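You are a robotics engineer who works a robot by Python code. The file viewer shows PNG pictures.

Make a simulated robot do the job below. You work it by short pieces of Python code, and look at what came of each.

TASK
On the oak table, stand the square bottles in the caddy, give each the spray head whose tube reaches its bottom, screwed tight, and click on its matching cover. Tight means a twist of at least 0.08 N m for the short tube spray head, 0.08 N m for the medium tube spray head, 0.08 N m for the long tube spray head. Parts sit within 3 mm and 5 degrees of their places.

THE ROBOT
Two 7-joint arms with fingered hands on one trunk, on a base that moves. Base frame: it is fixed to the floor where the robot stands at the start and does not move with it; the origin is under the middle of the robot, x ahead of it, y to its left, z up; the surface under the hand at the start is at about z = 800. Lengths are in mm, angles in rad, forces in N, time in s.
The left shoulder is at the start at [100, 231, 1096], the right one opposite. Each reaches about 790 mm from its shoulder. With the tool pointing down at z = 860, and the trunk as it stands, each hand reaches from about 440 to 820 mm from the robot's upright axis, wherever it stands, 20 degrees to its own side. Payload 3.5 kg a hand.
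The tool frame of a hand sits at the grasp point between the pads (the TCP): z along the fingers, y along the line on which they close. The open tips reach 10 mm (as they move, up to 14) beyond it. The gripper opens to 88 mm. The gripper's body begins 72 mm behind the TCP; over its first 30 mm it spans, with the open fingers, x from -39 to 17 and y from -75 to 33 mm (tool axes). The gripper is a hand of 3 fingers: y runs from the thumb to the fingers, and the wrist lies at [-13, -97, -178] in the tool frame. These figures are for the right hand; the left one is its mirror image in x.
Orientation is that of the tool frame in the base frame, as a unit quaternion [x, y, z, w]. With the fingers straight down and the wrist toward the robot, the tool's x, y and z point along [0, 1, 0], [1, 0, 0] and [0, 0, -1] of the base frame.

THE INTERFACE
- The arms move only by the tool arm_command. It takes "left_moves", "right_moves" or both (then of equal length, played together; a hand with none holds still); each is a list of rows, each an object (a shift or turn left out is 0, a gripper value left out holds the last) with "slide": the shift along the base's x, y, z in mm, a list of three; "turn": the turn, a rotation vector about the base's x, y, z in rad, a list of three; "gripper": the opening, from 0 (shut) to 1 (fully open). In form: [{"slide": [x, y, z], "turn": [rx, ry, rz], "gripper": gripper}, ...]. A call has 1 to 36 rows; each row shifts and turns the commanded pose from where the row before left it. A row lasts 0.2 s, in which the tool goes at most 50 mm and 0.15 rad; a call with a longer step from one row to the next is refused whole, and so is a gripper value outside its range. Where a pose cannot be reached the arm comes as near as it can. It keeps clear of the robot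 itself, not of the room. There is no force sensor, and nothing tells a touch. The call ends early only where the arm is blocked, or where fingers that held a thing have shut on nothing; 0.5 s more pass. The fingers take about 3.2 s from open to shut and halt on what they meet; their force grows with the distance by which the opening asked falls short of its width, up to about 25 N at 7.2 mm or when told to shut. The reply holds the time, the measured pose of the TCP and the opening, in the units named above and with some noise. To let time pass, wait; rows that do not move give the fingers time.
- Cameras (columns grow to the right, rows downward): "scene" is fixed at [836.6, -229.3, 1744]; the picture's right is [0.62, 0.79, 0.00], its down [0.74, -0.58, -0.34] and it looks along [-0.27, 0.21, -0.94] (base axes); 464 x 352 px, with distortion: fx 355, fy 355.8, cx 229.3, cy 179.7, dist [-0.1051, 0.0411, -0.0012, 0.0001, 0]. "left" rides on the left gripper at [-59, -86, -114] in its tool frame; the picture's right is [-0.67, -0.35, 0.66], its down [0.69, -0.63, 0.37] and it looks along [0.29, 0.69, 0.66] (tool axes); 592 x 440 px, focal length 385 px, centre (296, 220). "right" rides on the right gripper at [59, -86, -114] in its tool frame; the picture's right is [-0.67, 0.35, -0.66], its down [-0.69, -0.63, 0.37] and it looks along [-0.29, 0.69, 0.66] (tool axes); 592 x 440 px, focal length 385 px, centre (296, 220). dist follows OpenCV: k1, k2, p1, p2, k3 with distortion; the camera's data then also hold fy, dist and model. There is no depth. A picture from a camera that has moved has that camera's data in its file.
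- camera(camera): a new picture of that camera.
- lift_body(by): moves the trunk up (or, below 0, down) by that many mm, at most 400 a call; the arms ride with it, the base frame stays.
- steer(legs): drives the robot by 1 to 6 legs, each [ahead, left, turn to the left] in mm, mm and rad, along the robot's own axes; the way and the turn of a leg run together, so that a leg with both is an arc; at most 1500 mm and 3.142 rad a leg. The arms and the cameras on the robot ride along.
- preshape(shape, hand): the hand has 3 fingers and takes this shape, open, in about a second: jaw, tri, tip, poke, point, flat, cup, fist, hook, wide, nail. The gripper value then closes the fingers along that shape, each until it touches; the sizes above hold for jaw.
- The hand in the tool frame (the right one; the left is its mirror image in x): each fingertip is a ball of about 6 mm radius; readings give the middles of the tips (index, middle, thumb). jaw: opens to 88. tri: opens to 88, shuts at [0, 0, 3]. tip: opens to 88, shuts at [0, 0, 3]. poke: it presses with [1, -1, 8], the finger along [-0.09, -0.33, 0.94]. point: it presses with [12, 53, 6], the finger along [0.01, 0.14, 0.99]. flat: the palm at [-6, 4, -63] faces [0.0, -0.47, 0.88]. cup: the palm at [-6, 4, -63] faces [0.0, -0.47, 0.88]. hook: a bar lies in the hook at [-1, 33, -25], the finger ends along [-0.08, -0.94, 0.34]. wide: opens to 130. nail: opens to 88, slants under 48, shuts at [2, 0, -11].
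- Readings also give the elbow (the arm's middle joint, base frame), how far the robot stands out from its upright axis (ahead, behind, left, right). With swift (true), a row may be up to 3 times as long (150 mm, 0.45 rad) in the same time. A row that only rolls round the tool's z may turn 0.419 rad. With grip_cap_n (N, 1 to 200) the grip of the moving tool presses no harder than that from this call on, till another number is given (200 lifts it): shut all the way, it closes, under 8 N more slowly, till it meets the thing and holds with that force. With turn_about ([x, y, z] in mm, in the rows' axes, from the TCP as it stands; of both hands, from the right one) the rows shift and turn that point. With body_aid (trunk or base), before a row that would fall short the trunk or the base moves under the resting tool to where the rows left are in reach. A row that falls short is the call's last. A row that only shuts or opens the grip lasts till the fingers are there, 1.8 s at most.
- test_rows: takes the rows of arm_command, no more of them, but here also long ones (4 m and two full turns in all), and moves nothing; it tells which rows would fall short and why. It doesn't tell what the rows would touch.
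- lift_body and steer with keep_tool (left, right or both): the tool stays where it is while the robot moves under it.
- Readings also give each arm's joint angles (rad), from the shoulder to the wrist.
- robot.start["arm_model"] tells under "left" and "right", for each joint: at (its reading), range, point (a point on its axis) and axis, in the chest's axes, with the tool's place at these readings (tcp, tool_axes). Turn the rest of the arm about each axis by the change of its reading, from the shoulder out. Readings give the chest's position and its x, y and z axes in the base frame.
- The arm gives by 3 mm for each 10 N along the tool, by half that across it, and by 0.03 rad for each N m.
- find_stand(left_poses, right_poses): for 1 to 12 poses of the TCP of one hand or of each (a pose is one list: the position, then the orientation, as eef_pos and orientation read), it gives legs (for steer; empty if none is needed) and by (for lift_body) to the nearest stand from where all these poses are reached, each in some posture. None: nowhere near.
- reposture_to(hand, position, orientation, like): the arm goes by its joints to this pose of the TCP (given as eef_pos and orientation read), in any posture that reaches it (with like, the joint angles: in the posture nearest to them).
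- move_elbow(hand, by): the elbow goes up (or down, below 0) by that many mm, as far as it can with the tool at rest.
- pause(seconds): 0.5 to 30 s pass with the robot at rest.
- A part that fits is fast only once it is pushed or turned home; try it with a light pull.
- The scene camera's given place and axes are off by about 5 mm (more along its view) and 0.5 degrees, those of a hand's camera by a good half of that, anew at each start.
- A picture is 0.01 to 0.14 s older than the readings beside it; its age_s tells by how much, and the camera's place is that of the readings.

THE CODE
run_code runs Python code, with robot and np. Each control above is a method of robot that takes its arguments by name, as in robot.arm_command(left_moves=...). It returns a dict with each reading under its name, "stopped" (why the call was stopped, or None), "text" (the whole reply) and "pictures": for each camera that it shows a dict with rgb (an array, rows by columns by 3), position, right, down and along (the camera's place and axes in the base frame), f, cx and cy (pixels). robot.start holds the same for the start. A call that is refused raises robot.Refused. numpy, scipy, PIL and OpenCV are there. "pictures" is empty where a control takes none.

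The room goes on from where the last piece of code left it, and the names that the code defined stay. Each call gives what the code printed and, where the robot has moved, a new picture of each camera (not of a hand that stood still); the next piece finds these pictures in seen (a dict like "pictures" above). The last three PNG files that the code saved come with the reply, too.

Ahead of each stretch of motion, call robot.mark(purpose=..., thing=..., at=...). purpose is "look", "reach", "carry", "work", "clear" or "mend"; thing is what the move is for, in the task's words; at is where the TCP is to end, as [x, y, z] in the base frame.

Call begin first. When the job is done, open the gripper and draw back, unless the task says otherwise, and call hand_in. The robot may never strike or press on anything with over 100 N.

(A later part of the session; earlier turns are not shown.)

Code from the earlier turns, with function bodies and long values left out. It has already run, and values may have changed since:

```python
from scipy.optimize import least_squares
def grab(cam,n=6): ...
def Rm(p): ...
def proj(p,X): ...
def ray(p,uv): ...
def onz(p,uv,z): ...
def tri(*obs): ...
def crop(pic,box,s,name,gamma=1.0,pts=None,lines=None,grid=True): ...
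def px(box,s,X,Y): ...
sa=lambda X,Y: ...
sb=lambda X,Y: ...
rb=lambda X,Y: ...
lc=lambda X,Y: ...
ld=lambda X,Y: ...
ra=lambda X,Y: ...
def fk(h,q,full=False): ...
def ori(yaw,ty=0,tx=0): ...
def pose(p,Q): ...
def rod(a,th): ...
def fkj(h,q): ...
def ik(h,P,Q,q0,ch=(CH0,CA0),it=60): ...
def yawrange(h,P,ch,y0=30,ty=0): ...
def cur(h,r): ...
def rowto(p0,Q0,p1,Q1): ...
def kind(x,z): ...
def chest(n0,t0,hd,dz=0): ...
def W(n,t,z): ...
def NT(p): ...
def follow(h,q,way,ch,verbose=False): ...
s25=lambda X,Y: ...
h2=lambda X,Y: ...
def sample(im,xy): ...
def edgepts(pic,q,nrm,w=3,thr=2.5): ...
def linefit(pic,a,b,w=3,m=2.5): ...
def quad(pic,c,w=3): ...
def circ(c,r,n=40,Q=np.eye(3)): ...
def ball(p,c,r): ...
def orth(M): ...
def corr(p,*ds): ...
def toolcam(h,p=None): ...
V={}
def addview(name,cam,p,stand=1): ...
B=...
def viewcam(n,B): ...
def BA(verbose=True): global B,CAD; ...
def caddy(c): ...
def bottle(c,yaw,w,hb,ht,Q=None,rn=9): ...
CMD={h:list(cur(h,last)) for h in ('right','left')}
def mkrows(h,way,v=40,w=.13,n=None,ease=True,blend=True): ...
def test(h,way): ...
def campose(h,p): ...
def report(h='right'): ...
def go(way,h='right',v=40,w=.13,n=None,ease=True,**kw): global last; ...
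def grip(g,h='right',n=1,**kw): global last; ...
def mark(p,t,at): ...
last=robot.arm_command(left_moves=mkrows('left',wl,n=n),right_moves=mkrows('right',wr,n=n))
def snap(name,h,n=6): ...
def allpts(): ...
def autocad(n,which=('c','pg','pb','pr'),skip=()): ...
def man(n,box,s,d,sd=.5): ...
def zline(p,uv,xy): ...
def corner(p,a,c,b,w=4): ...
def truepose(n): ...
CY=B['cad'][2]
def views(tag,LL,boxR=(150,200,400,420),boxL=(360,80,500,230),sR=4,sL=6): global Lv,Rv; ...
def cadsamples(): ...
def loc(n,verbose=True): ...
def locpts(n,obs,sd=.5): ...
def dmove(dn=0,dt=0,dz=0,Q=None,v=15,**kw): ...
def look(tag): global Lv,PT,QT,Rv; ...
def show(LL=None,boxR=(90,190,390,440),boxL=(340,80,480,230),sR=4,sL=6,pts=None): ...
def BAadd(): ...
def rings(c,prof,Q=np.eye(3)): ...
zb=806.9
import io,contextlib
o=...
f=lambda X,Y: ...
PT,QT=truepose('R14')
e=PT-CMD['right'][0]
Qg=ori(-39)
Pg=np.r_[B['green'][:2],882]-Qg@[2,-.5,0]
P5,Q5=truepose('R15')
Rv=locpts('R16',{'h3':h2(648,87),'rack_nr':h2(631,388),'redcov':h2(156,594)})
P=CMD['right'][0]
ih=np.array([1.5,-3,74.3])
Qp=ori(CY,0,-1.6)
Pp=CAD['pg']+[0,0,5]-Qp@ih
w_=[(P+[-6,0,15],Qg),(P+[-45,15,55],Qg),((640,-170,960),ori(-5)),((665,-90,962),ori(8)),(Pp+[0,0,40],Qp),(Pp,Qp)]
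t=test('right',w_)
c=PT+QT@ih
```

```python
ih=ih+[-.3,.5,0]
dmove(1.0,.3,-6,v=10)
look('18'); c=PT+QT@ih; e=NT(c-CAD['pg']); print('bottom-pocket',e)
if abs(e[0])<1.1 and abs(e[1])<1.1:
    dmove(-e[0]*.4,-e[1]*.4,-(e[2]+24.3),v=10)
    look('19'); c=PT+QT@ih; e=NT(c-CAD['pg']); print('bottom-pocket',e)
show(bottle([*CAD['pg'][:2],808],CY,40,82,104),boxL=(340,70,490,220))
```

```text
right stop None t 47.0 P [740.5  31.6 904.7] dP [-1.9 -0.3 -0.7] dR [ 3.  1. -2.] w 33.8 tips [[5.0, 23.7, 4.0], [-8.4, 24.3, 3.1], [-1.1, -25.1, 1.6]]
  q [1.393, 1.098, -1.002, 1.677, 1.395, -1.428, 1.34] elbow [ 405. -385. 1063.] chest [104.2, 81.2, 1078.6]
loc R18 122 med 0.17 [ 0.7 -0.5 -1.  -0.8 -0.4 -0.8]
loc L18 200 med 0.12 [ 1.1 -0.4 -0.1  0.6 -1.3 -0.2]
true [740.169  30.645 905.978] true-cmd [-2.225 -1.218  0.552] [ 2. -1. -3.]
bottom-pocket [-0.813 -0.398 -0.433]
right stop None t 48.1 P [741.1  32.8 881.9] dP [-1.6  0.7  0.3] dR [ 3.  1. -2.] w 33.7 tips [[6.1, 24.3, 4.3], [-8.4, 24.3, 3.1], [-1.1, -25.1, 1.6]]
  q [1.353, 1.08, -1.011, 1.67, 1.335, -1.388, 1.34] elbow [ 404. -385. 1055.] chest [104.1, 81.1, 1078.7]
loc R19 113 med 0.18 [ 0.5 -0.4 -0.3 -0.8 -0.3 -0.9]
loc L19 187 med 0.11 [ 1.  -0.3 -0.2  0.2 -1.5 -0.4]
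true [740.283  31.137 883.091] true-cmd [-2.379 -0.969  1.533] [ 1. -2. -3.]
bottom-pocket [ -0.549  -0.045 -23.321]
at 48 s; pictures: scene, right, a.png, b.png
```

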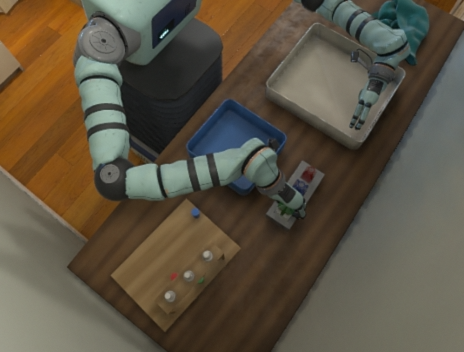

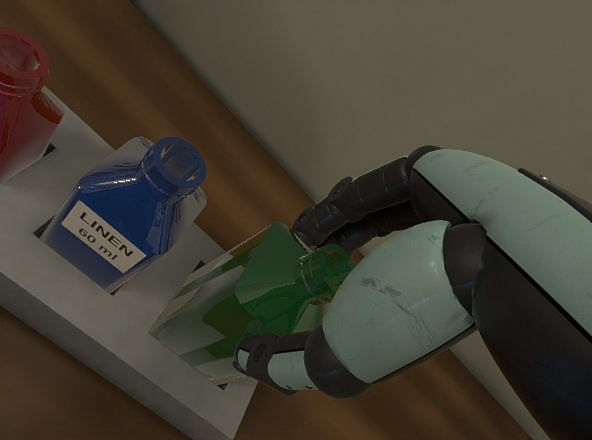

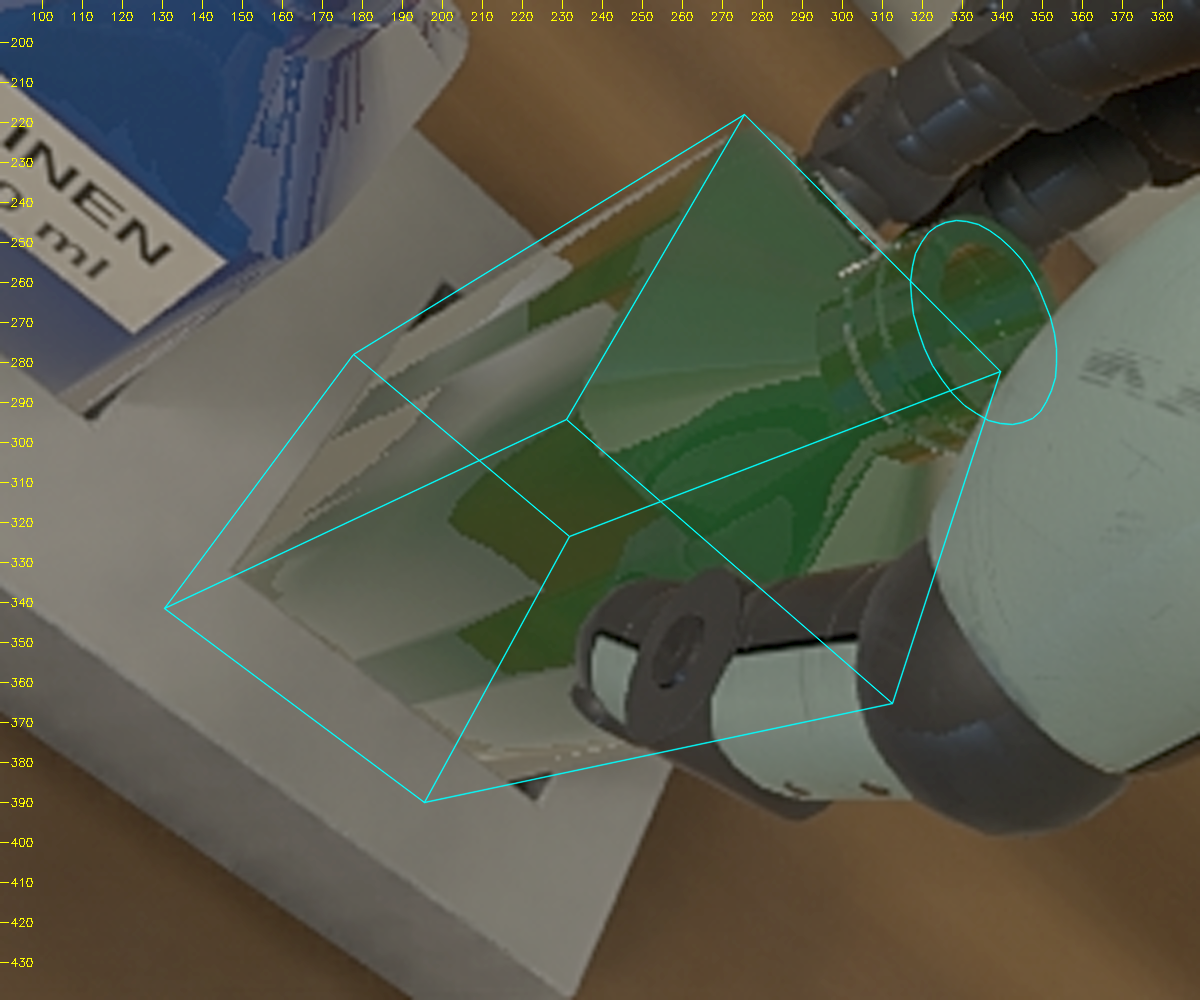

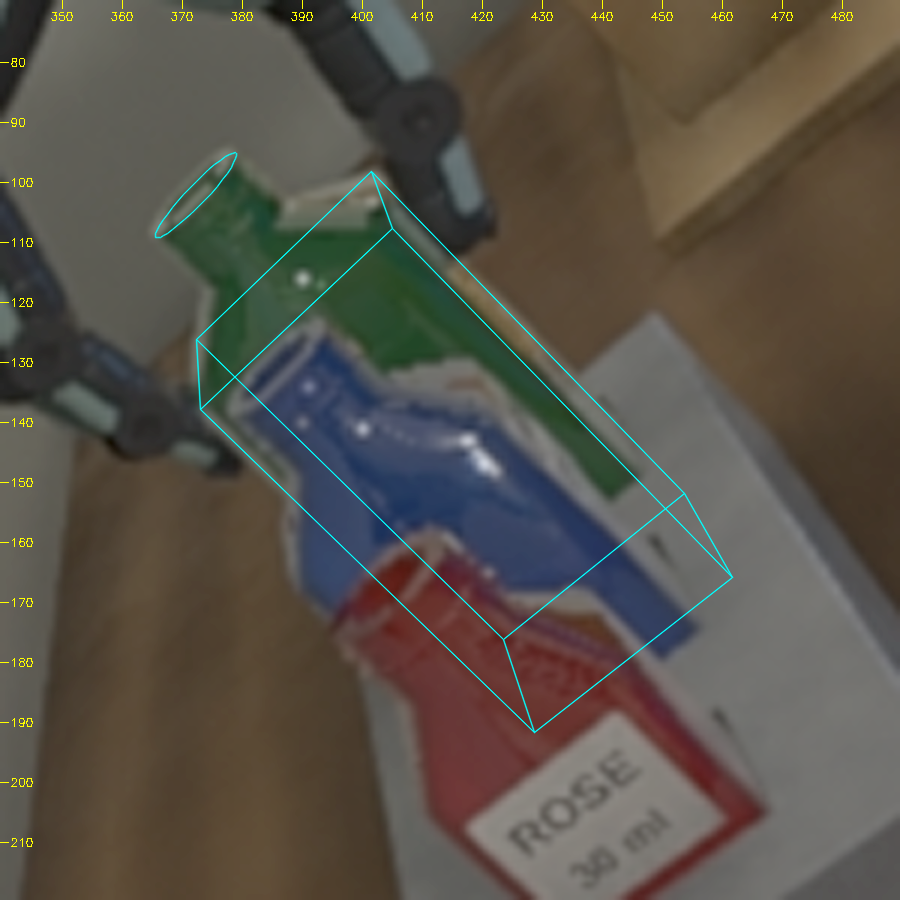

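```python
P=CMD['right'][0]
pre=[(P+[0,0,70],ori(17)),((700,-150,990),ori(30)),((730,-260,985),ori(40)),((730,-260,918),ori(40)),((730,-260,990),ori(40)),((690,-200,995),ori(50))]
for y in (100,110,120,130,140):
    c=CAD['pr'][:2]
    print(y,test('right',pre+[((*c,990),ori(y)),((*c,880),ori(y)),((*c,880),ori(50)),((*c,880),ori(-25))])[:150])
for k,z,zh in (('pb',895,1005),('pg',911,1020)):
  for y0,y1 in ((85,-45),(85,-60),(100,-70)):
    c=CAD[k][:2]
    print(k,y0,y1,test('right',pre+[((*c,zh),ori(y0)),((*c,z),ori(y0)),((*c,z),ori(20)),((*c,z),ori(y1))])[:150])
```

```text
100 every row is in reach
110 every row is in reach
120 every row is in reach
130 right hand would fall short: row 7, 8 (row 7: the arm is stretched; short by 9.0 mm and 0.035 rad; another posture of the arm reaches the last pose; w
140 right hand would fall short: row 7, 8, 9 (row 7: the arm is stretched; short by 28.0 mm and 0.14 rad; another posture of the arm reaches the last pose
pb 85 -45 every row is in reach
pb 85 -60 every row is in reach
pb 100 -70 every row is in reach
pg 85 -45 every row is in reach
pg 85 -60 every row is in reach
pg 100 -70 every row is in reach
at 48 s; pictures: scene
```

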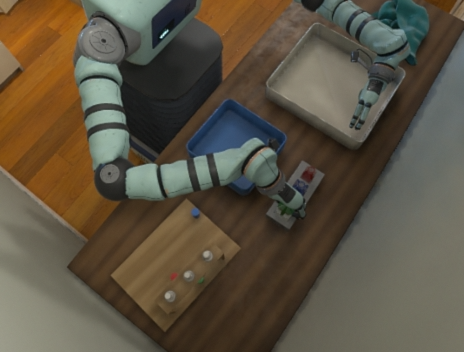

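```python
P=CMD['right'][0]
AX=np.array([-1.6,0,0]); Qg=ori(30); Pg=np.r_[B['h2'][:2],918.3]-Qg@AX
w_=[(P+[0,0,55],ori(CY),.64),((735,-40,980),ori(22),.5),((725,-200,990),Qg,.46),(Pg+[0,0,55],Qg,.46)]
t=test('right',w_+[(Pg,Qg)]); print(t); assert 'every' in t
mark('clear','green square bottle',P+[0,0,55])
grip(.64)
mark('reach','short tube spray head',Pg)
go(w_,v=42)
HP=[(0,12),(13.3,12),(13.3,8),(25,8),(42.5,6.5)]; zr=907.4
Rv=snap('R20','right'); print(campose('right',V['R20']['p'])[0]-CMD['right'][0])
HL=lambda ks:sum([rings([*B[k][:2],zr],HP) for k in ks],[])
crop(Rv,(0,200,400,440),3,'a.png',.8,lines=HL(['h1','h2','h3']),pts=allpts())
snap('L20','left'); Lv=loc('L20'); crop(Lv,(340,70,490,220),6,'c.png',.7,lines=bottle([*CAD['pg'][:2],808],CY,40,82,104))
```

```text
every row is in reach
right stop None t 49.4 P [741.2  32.8 881.7] dP [-1.5  0.7  0.1] dR [ 3.  1. -2.] w 57.2 tips [[5.3, 33.4, 4.0], [-8.4, 33.4, 4.6], [-0.7, -34.7, 3.1]]
  q [1.353, 1.08, -1.011, 1.67, 1.335, -1.388, 1.34] elbow [ 404. -385. 1055.] chest [104.1, 81.1, 1078.7]
right stop None t 52.8 P [ 727.5 -258.8  973.8] dP [-1.5 -0.5  0.5] dR [ 3. -2. -0.] w 40.6 tips [[4.5, 27.5, 3.6], [-9.5, 26.4, 3.3], [-0.1, -27.2, 1.3]]
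  q [0.981, 1.747, -0.689, 1.487, 2.206, -1.143, 0.101] elbow [ 244. -476. 1136.] chest [104.2, 81.3, 1078.1]
[-2.644 -0.575  0.637]
loc L20 194 med 0.09 [ 0.4 -0.7 -0.3 -0.3 -1.  -0.3]
at 53 s; pictures: scene, right, a.png, c.png
```

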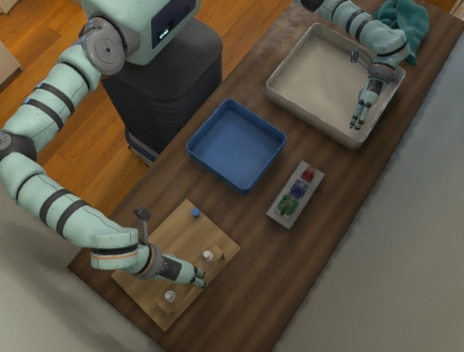

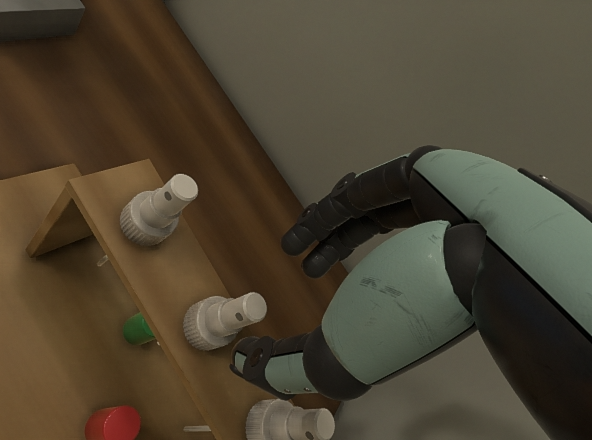

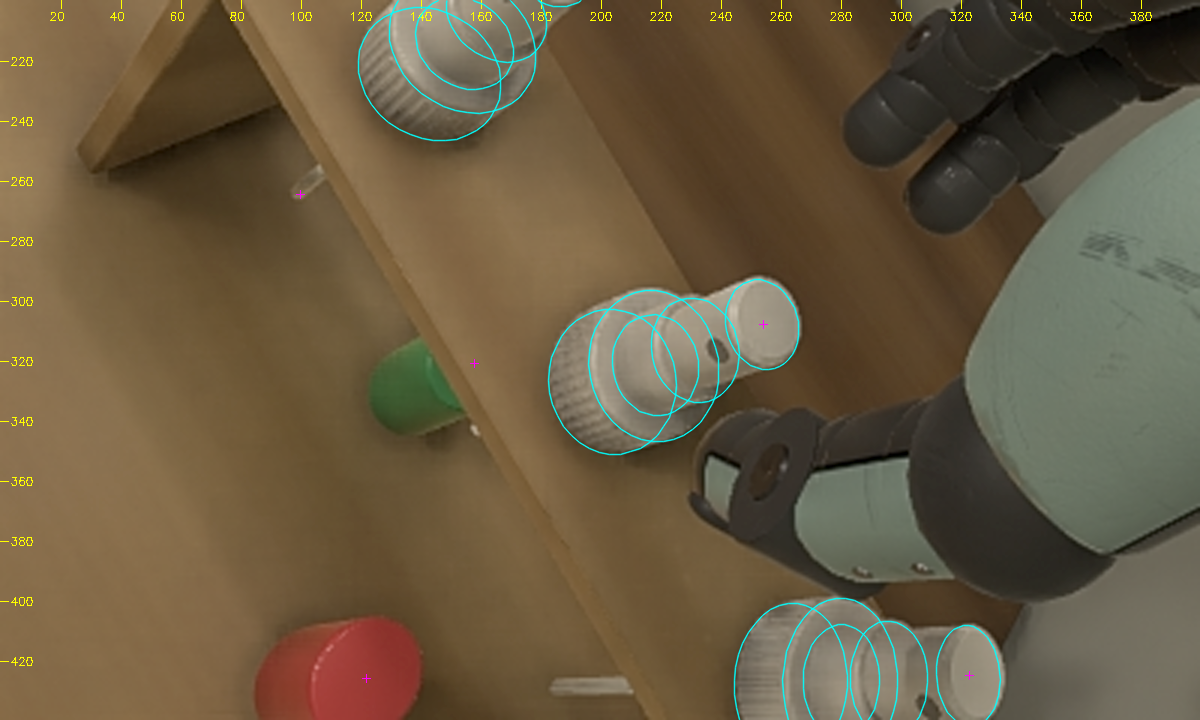

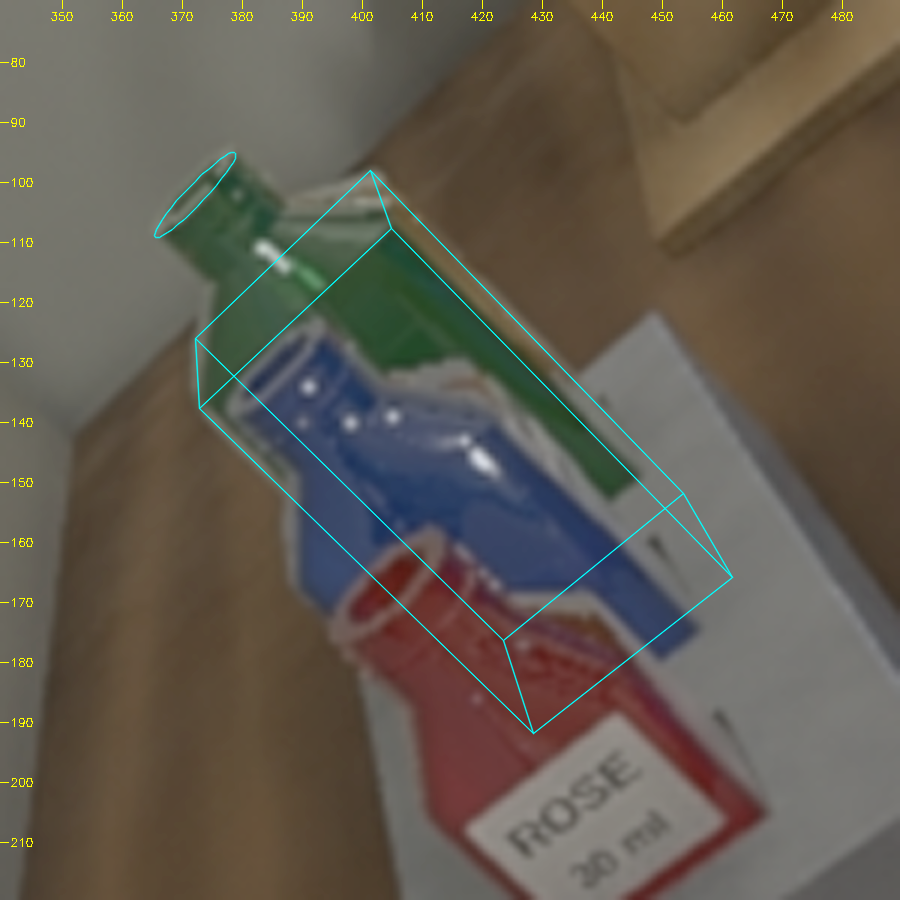

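```python
e=np.array([-1.6,-.4,.3])
go([(Pg-e+[0,0,35],Qg),(Pg-e,Qg)],v=20)
Rv=snap('R21','right'); P,Q=campose('right',V['R21']['p']); print(P-CMD['right'][0], Q.T@(np.r_[B['h2'][:2],zr]-P))
crop(Rv,(60,80,460,440),3,'a.png',.8,lines=HL(['h1','h2','h3']),pts=allpts()+list(np.array(last['right_fingertips'])@Q.T+P))
```

```text
right stop None t 54.2 P [ 729.9 -255.7  917.3] dP [-0.7  2.2 -0.7] dR [ 3. -2. -0.] w 40.6 tips [[4.5, 27.5, 3.6], [-9.5, 26.4, 3.3], [-0.1, -27.2, 1.3]]
  q [0.878, 1.703, -0.714, 1.504, 2.126, -0.984, 0.045] elbow [ 246. -481. 1119.] chest [104.2, 81.3, 1078.1]
[-1.416  0.824 -0.56 ] [-2.576 -0.818 10.034]
at 54 s; pictures: scene, right, a.png
```

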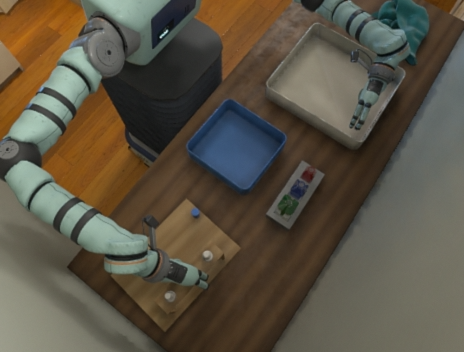

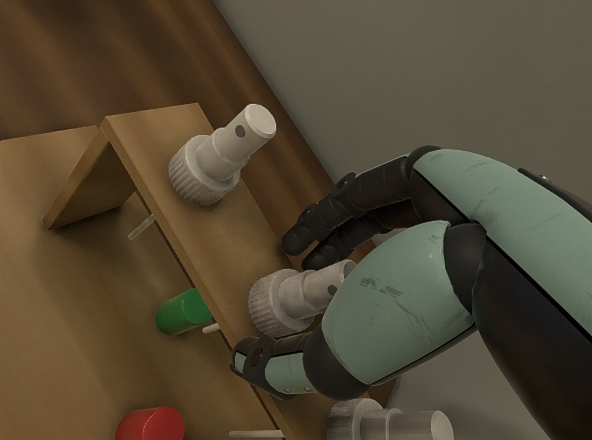

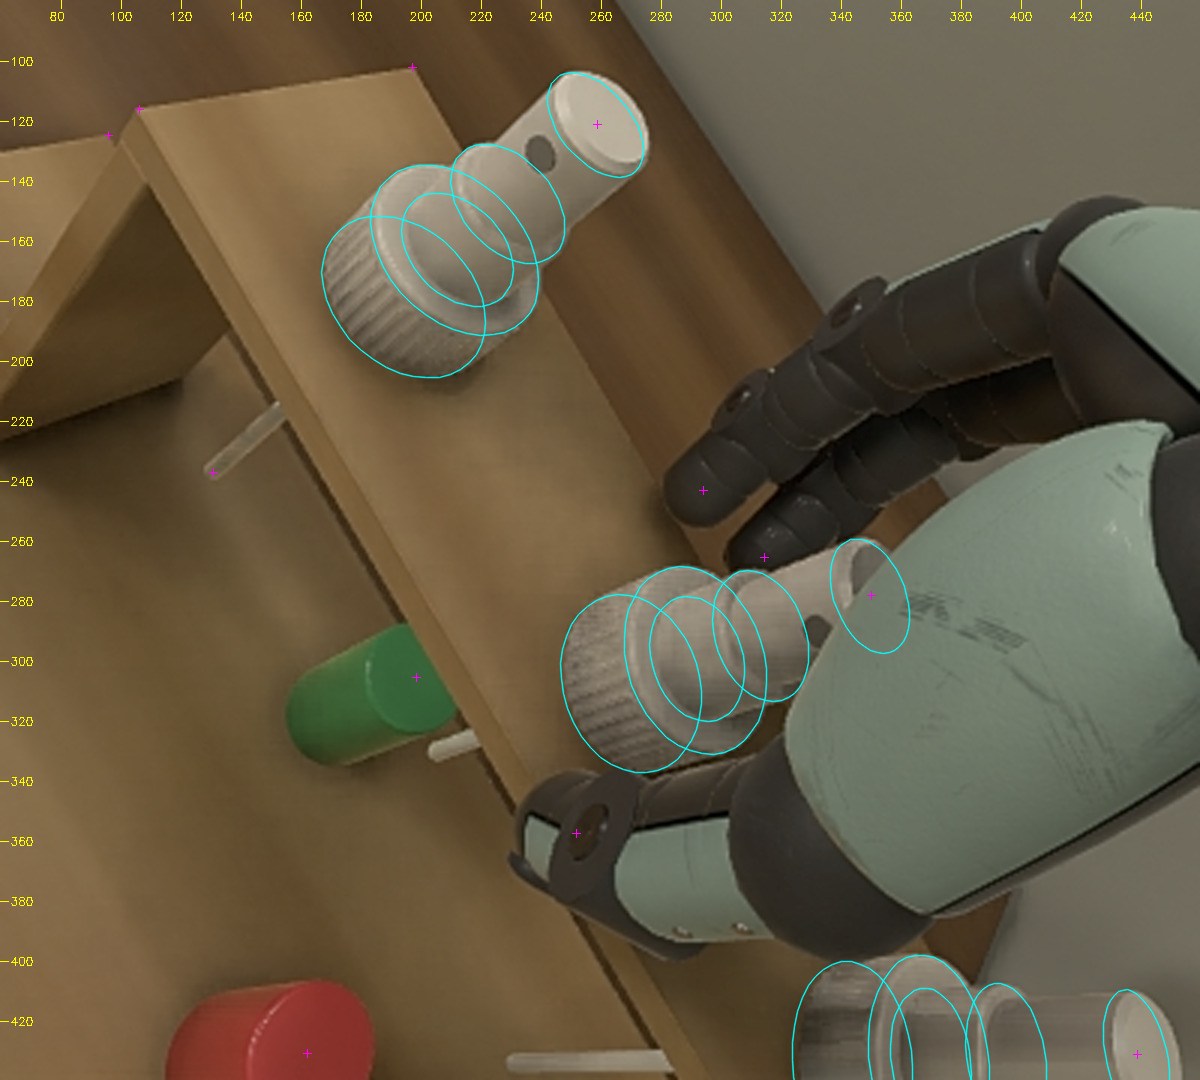

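```python
def trimgrip(d,cap):
    global last
    last=robot.arm_command(right_moves=[{'slide':[float(x) for x in d],'gripper':0.},{'gripper':0.}],grip_cap_n=cap)
    CMD['right'][0]=CMD['right'][0]+d; report()
trimgrip(Qg@[-1.1,-.6,-.8],14)
Rv=snap('R22','right'); P,Q=campose('right',V['R22']['p']); print(P-CMD['right'][0], Q.T@(np.r_[B['h2'][:2],zr]-P))
crop(Rv,(160,90,400,400),4,'a.png',.8,lines=HL(['h1','h2','h3']),pts=allpts()+list(np.array(last['right_fingertips'])@Q.T+P))
```

```text
right stop None t 55.1 P [ 729.5 -258.8  917.6] dP [-1.1  0.4 -1.2] dR [ 3. -2. -0.] w 30.9 tips [[5.2, 20.5, 2.6], [-9.3, 20.4, 2.6], [-0.1, -18.4, 2.0]]
  q [0.878, 1.705, -0.712, 1.501, 2.133, -0.986, 0.04] elbow [ 248. -478. 1117.] chest [104.2, 81.2, 1078.1]
[-0.855  1.276 -0.892] [-1.597 -0.928 10.501]
at 55 s; pictures: scene, right, a.png
```

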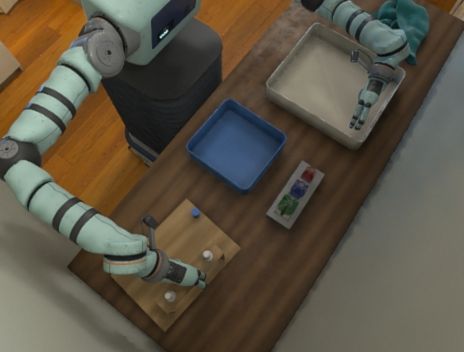

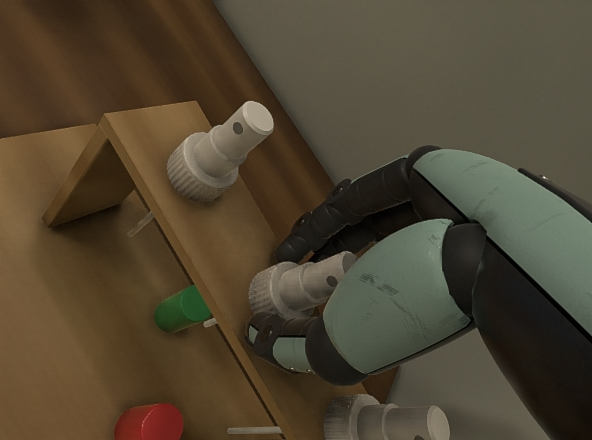

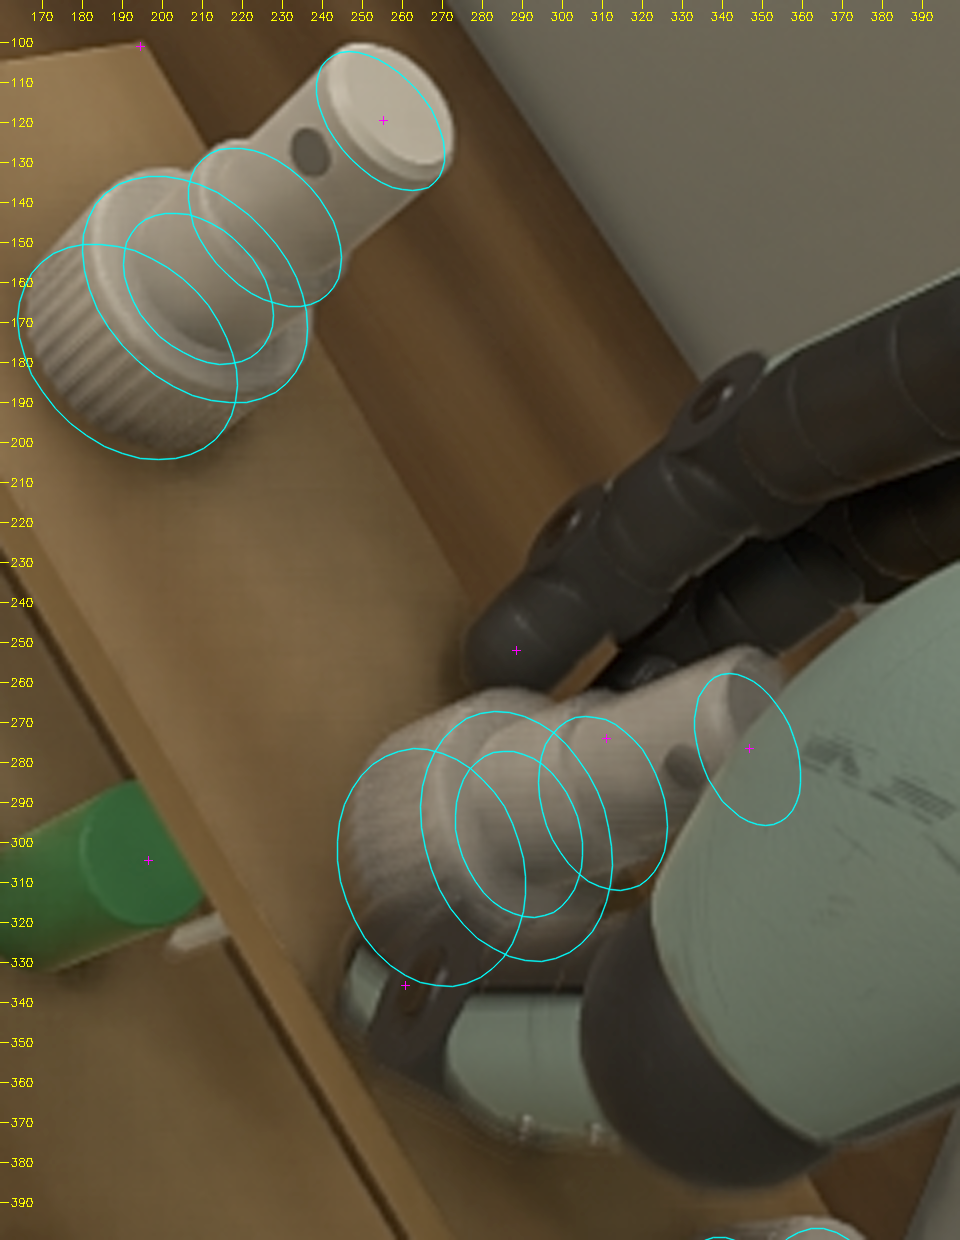

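```python
grip(0,grip_cap_n=14)
Rv=snap('R23','right'); P,Q=campose('right',V['R23']['p']); print(P-CMD['right'][0], Q.T@(np.r_[B['h2'][:2],zr]-P))
f=lambda X,Y:px((160,90),4,X,Y)
Rv=locpts('R23',{'h1':f(394,107),'rack_fl':f(147,42)})
crop(Rv,(160,90,400,400),4,'a.png',.8,lines=HL(['h1','h2','h3']),pts=allpts())
PT,QT=truepose('R23'); print(QT.T@(np.r_[B['h2'][:2],zr]-PT))
```

```text
right stop None t 56.1 P [ 729.1 -258.8  917.7] dP [-1.5  0.4 -1.1] dR [ 3. -2. -0.] w 19.6 tips [[5.0, 16.5, 2.7], [-10.0, 14.6, 2.7], [0.4, -13.9, 2.0]]
  q [0.876, 1.707, -0.712, 1.503, 2.133, -0.984, 0.04] elbow [ 247. -478. 1120.] chest [104.3, 81.2, 1078.1]
[-0.937  1.247 -0.841] [-1.614 -0.842 10.553]
locpts R23 [-0.8  0.9  0.1 -0.4  0.3 -0.4] [-0.3  0.7  0.2 -0.8]
[-1.609 -0.108  9.566]
at 56 s; pictures: scene, right, a.png
```

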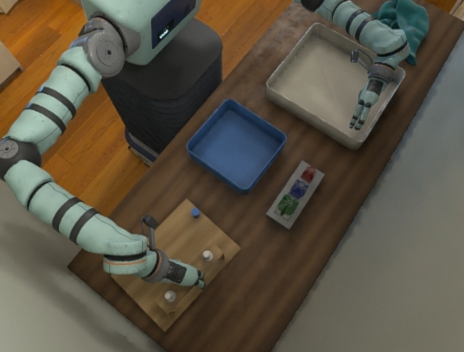

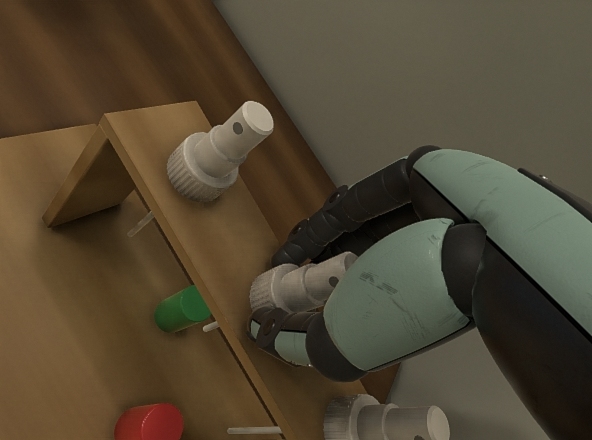

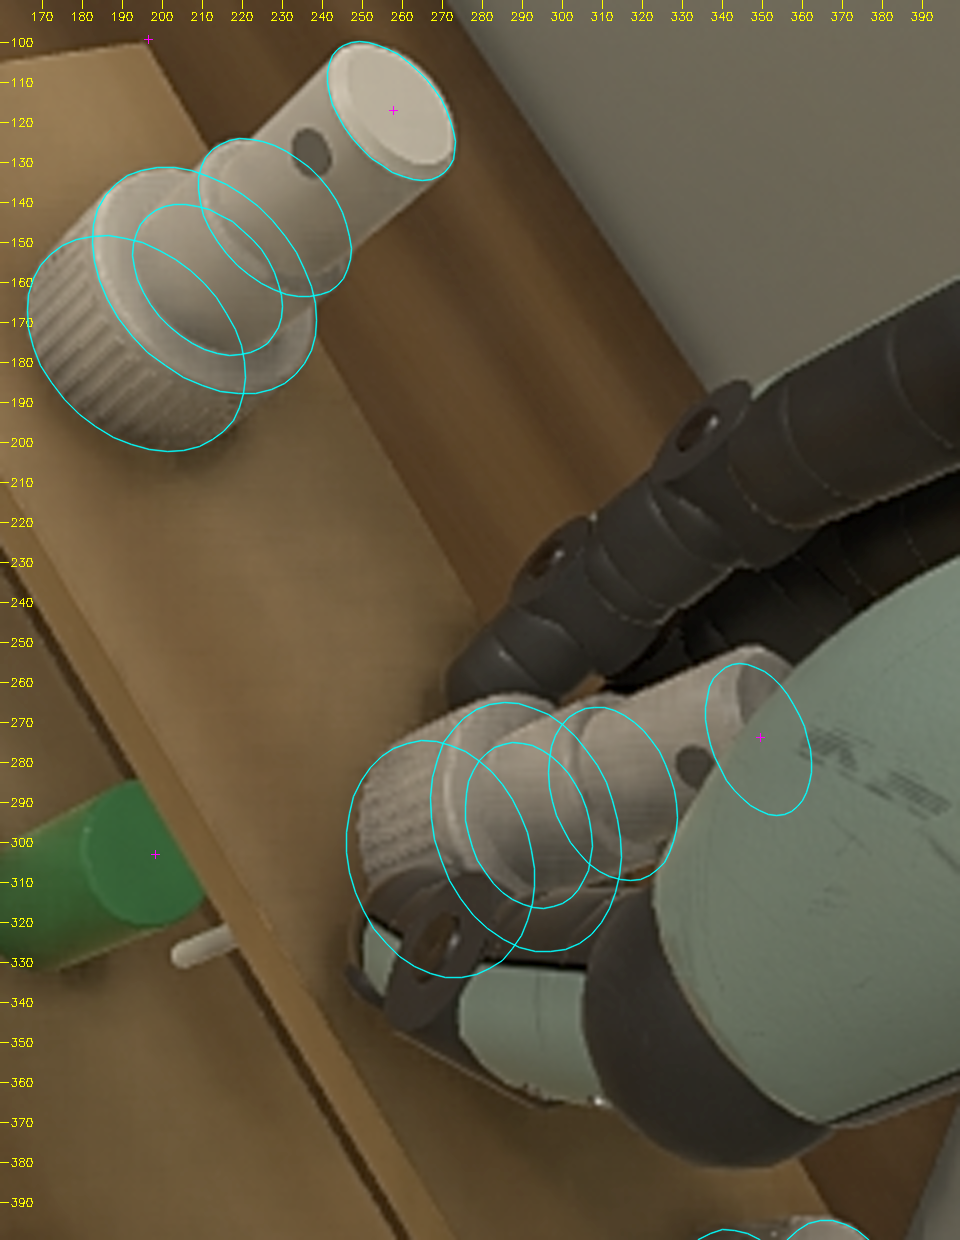

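```python
P=CMD['right'][0]; Qp=ori(60); ih=np.array([-2.3,.8,9.3])
Pp=np.r_[CAD['pr'][:2],880+55.4+12]-Qp@ih
mark('carry','short tube spray head',np.r_[CAD['pr'][:2],882])
w1=[(P+[0,0,70],Qg)]; w2=[((688,-215,1000),ori(35)),((680,-100,1000),ori(45)),((695,110,990),Qp),(Pp+[0,0,15],Qp),(Pp,Qp)]
t=test('right',w1+w2); print(t); assert 'every' in t
def go2(parts,h='right',**kw):
    global last
    rows=[]
    for way,v in parts:
        rows+=mkrows(h,way,v); CMD[h]=[np.array(way[-1][0],float),way[-1][1]]
    for i in range(0,len(rows),36):
        last=robot.arm_command(**{h+'_moves':rows[i:i+36]},**kw)
        if last['stopped']: print(last['text']); CMD[h]=list(cur(h,last)); raise RuntimeError('stopped')
    report(h)
go2([(w1,22),(w2,42)])
look('24')
FL=np.diag([1,-1,-1.])
def headlines(c,Q,tl): return rings(c,HP+[(-tl,1.7)],Q)+[np.array([c,c+Q@[0,0,-tl]])]
NECK={k:np.r_[CAD[k][:2],z] for k,z in (('pr',880),('pb',896),('pg',912))}
NL=lambda:[circ(c,r) for c in NECK.values() for r in (9,6.3)]
show(headlines(PT+QT@ih,QT@FL,55.4)+NL(),boxR=(130,220,380,420),sR=5,boxL=(290,50,440,200))
```

```text
every row is in reach
right stop None t 60.8 P [704.6 145.5 954.4] dP [-0.1  1.5 -2.3] dR [ 4.  1. -0.] w 19.6 tips [[5.6, 15.4, 2.5], [-9.8, 13.6, 3.3], [1.0, -15.4, 1.9]]
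  q [1.511, 0.866, -0.895, 1.449, 1.791, -1.393, 0.49] elbow [ 446. -322. 1069.] chest [105.1, 81.5, 1079.6]
loc R24 98 med 0.12 [ 1.2 -0.6 -0.4 -0.5 -1.3  0.4]
loc L24 194 med 0.1 [ 0.1 -0.6 -0.3 -0.4 -0.3  0. ]
true [704.076 144.083 956.341] true-cmd [-0.619  0.046 -0.359] [ 5. -1. -2.]
at 61 s; pictures: scene, right, a.png, b.png
```

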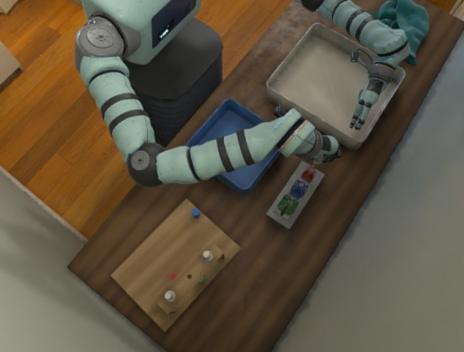

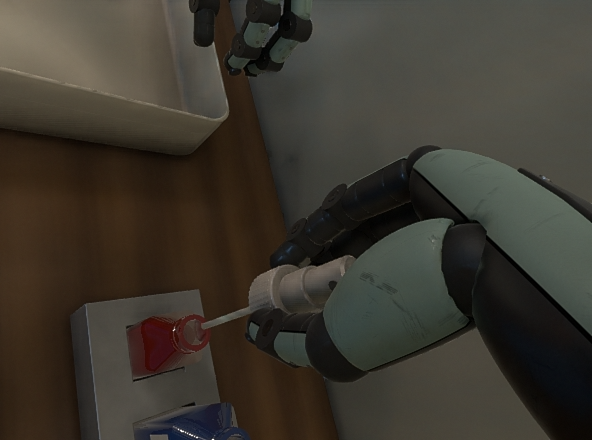

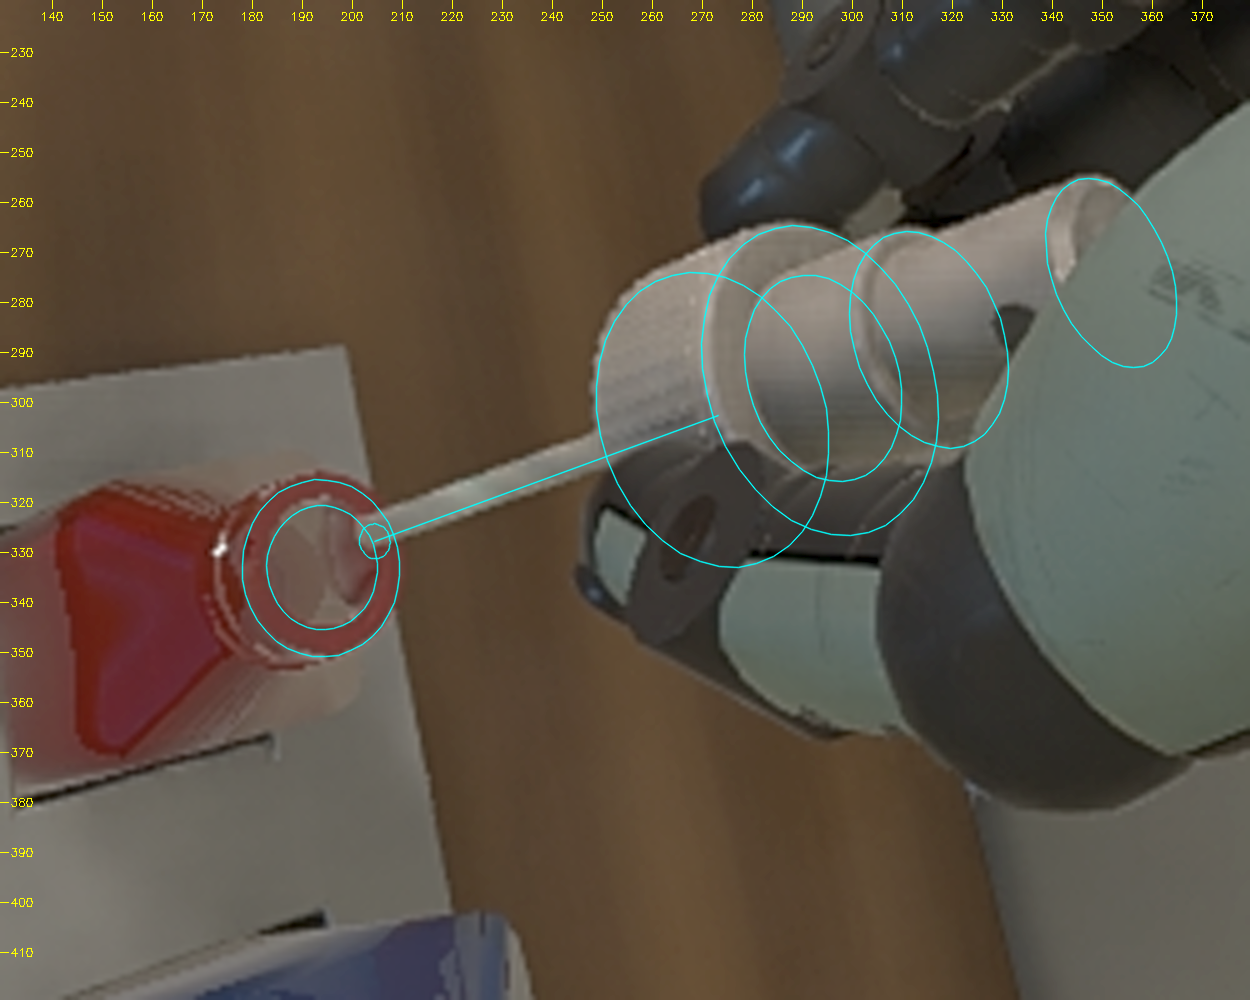

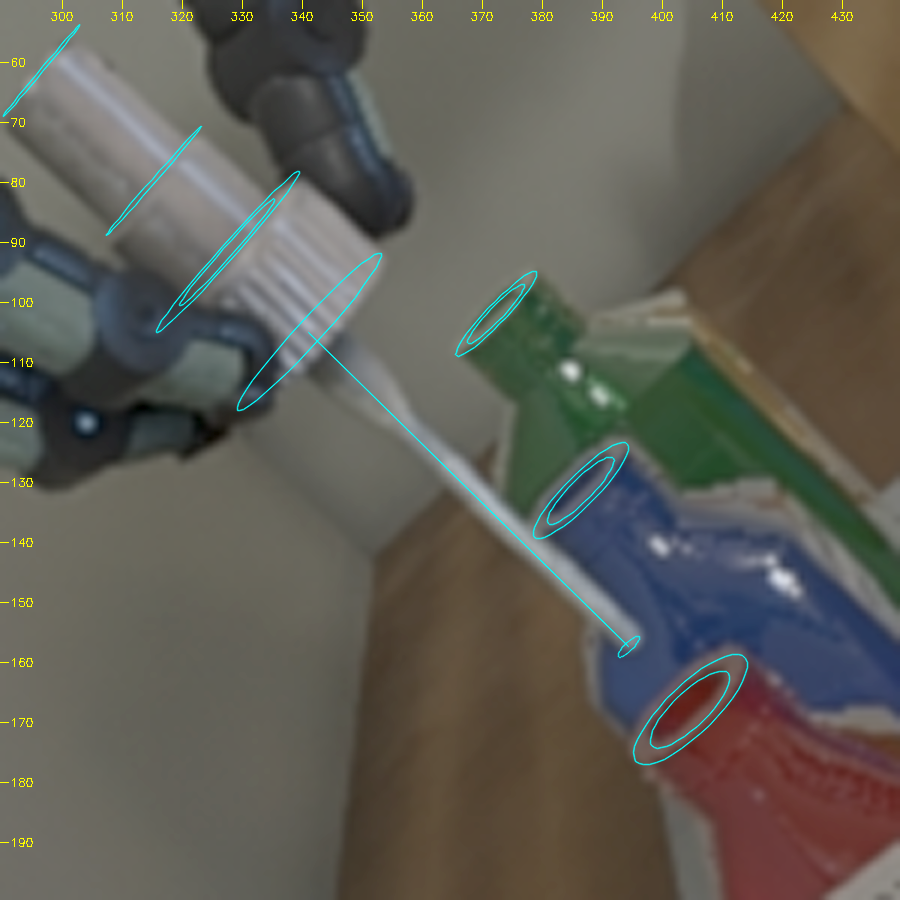

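```python
fr=lambda X,Y:px((130,220),5,X,Y); fl=lambda X,Y:px((290,50),6,X,Y)
tip,e1=tri((Rv,fr(376,528)),(Lv,fl(632,635))); top,e2=tri((Rv,fr(1118,268)),(Lv,fl(35,84)))
a=(top-tip)/np.linalg.norm(top-tip); print(tip,top,e1,e2,a,np.linalg.norm(top-tip))
def axQ(a):
    a=np.array(a)/np.linalg.norm(a); v=np.cross([0,0,1.],a); s=np.linalg.norm(v)
    return np.eye(3) if s<1e-9 else rod(v/s,np.arctan2(s,a[2]))
def revsamples(p,c,a,sides,arcs):
    Q=axQ(a); d=Q.T@(p['position']-c); az=np.arctan2(d[1],d[0]); D=np.hypot(d[0],d[1]); X=[];T=[];O=[]
    for z0,z1,r in sides:
        for s in (-1,1):
            ph=az+s*np.arccos(r/D); u=np.array([np.cos(ph),np.sin(ph),0])
            for z in np.arange(z0,z1,1.): X.append(u*r+[0,0,z]); T.append([0,0,1]); O.append(u)
    for z,r,side in arcs:
        for ph in az+(0 if side>0 else np.pi)+np.linspace(-1.3,1.3,22):
            u=np.array([np.cos(ph),np.sin(ph),0]); X.append(u*r+[0,0,z]); T.append([-u[1],u[0],0]); O.append([0,0,-side])
    return np.array(X),np.array(T,float),np.array(O,float)
def revfit(ps,c,a,sides,arcs,good,sc_=3,sa_=.05):
    x0=np.r_[c,a[:2]/a[2]]; x=x0.copy(); tf=lambda x,X:X@axQ([*x[3:],1]).T+x[:3]
    for w in (5,3.5,2.5,2):
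        D=[]
        for p in ps:
            X,T,O=revsamples(p,x[:3],[*x[3:],1],sides,arcs); q=proj(p,tf(x,X)); t=proj(p,tf(x,X+.2*T))-q; t/=np.linalg.norm(t,axis=1)[:,None]; nr=np.c_[-t[:,1],t[:,0]]
            nr*=np.sign(((proj(p,tf(x,X+.2*O))-q)*nr).sum(1))[:,None]
            e,ok,_=edgepts(p,q,nr,w,1.5); ok&=good(sample(p['rgb'],e-1.5*nr),sample(p['rgb'],e+1.5*nr)); D.append((p,X[ok],e[ok],nr[ok]))
        raw=lambda x:np.concatenate([((proj(p,tf(x,X))-e)*nr).sum(1) for p,X,e,nr in D if len(X)])
        def res(x):
            r=raw(x); s=w/5; return np.r_[np.sign(r)*s*np.sqrt(np.log1p((r/s)**2))/.6,(x-x0)/[sc_,sc_,sc_,sa_,sa_]]
        x=least_squares(res,x,x_scale=[1,1,1,.02,.02]).x
    print('revfit',[len(d[1]) for d in D],'med',np.median(np.abs(raw(x))).round(2),'c',x[:3].round(2),'tilt deg',np.degrees(x[3:]).round(2))
    a=np.r_[x[3:],1]; return x[:3],a/np.linalg.norm(a)
white=lambda i,o:(i.sum(1)>o.sum(1)*1.03)&((i.max(1)-i.min(1))<.35*i.max(1))
def headfit(c,a,tl,**kw):
    sides=[(1,12,12),(15,24,8),(27,41,6.5)]+([(-tl+3,-16,1.6)] if tl>25 else [])
    return revfit([Rv,Lv],c,a,sides,[(0,11.8,1),(42.3,6.2,-1)],white,**kw)
hc,ha=headfit(top-a*42.5,a,55)
def circfit(ps,c,r,w=3,sz=.4):
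    c0=np.array(c,float); x=np.r_[c0,r]; ph=np.linspace(0,2*np.pi,60,endpoint=False); U=np.c_[np.cos(ph),np.sin(ph),0*ph]
    for ww in (w,2):
        D=[]
        for p in ps:
            q=proj(p,x[:3]+U*x[3]); t=proj(p,x[:3]+U*x[3]+.1*np.c_[-U[:,1],U[:,0],0*ph])-q; t/=np.linalg.norm(t,axis=1)[:,None]; nr=np.c_[-t[:,1],t[:,0]]
            e,ok,_=edgepts(p,q,nr,ww,1.5); D.append((p,U[ok],e[ok],nr[ok]))
        x=least_squares(lambda x:np.r_[np.concatenate([((proj(p,x[:3]+u*x[3])-e)*nr).sum(1) for p,u,e,nr in D]),(x[2]-c0[2])/sz*3,(x[3]-r)*5],x,loss='soft_l1',f_scale=.3).x
    return x
print('red',circfit([Rv,Lv],NECK['pr'],9)-np.r_[NECK['pr'],0],circfit([Rv],NECK['pr'],6.3)-np.r_[NECK['pr'],0])
for n in ('17','18','19'): print('blue',circfit([viewcam('R'+n,B),Lv],NECK['pb'],9,4)-np.r_[NECK['pb'],0])
print('inhand',QT.T@(hc-PT),QT.T@ha)
show(headlines(hc,axQ(ha),55)+NL(),boxR=(130,220,380,420),sR=5,boxL=(280,40,440,200))
```

```text
[705.24  144.681 893.018] [707.746 144.076 989.043] [array([-1.1 ,  0.28]), array([-0.74,  0.18])] [array([ 0.13, -0.06]), array([0.07, 0.01])] [ 0.026 -0.006  1.   ] 96.06003486259073
revfit [132, 134] med 0.24 c [706.29 144.29 946.14] tilt deg [ 1.45 -0.12]
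red [-0.255  0.342  0.601  9.224] [-0.046  0.661  0.001  6.491]
blue [ 0.502 -0.525  0.428  9.275]
blue [ 0.59  -0.607  0.385  9.284]
blue [ 0.678 -0.487  0.389  9.271]
inhand [-1.833  1.244 10.204] [-0.021  0.016 -1.   ]
at 61 s; pictures: a.png, b.png
```

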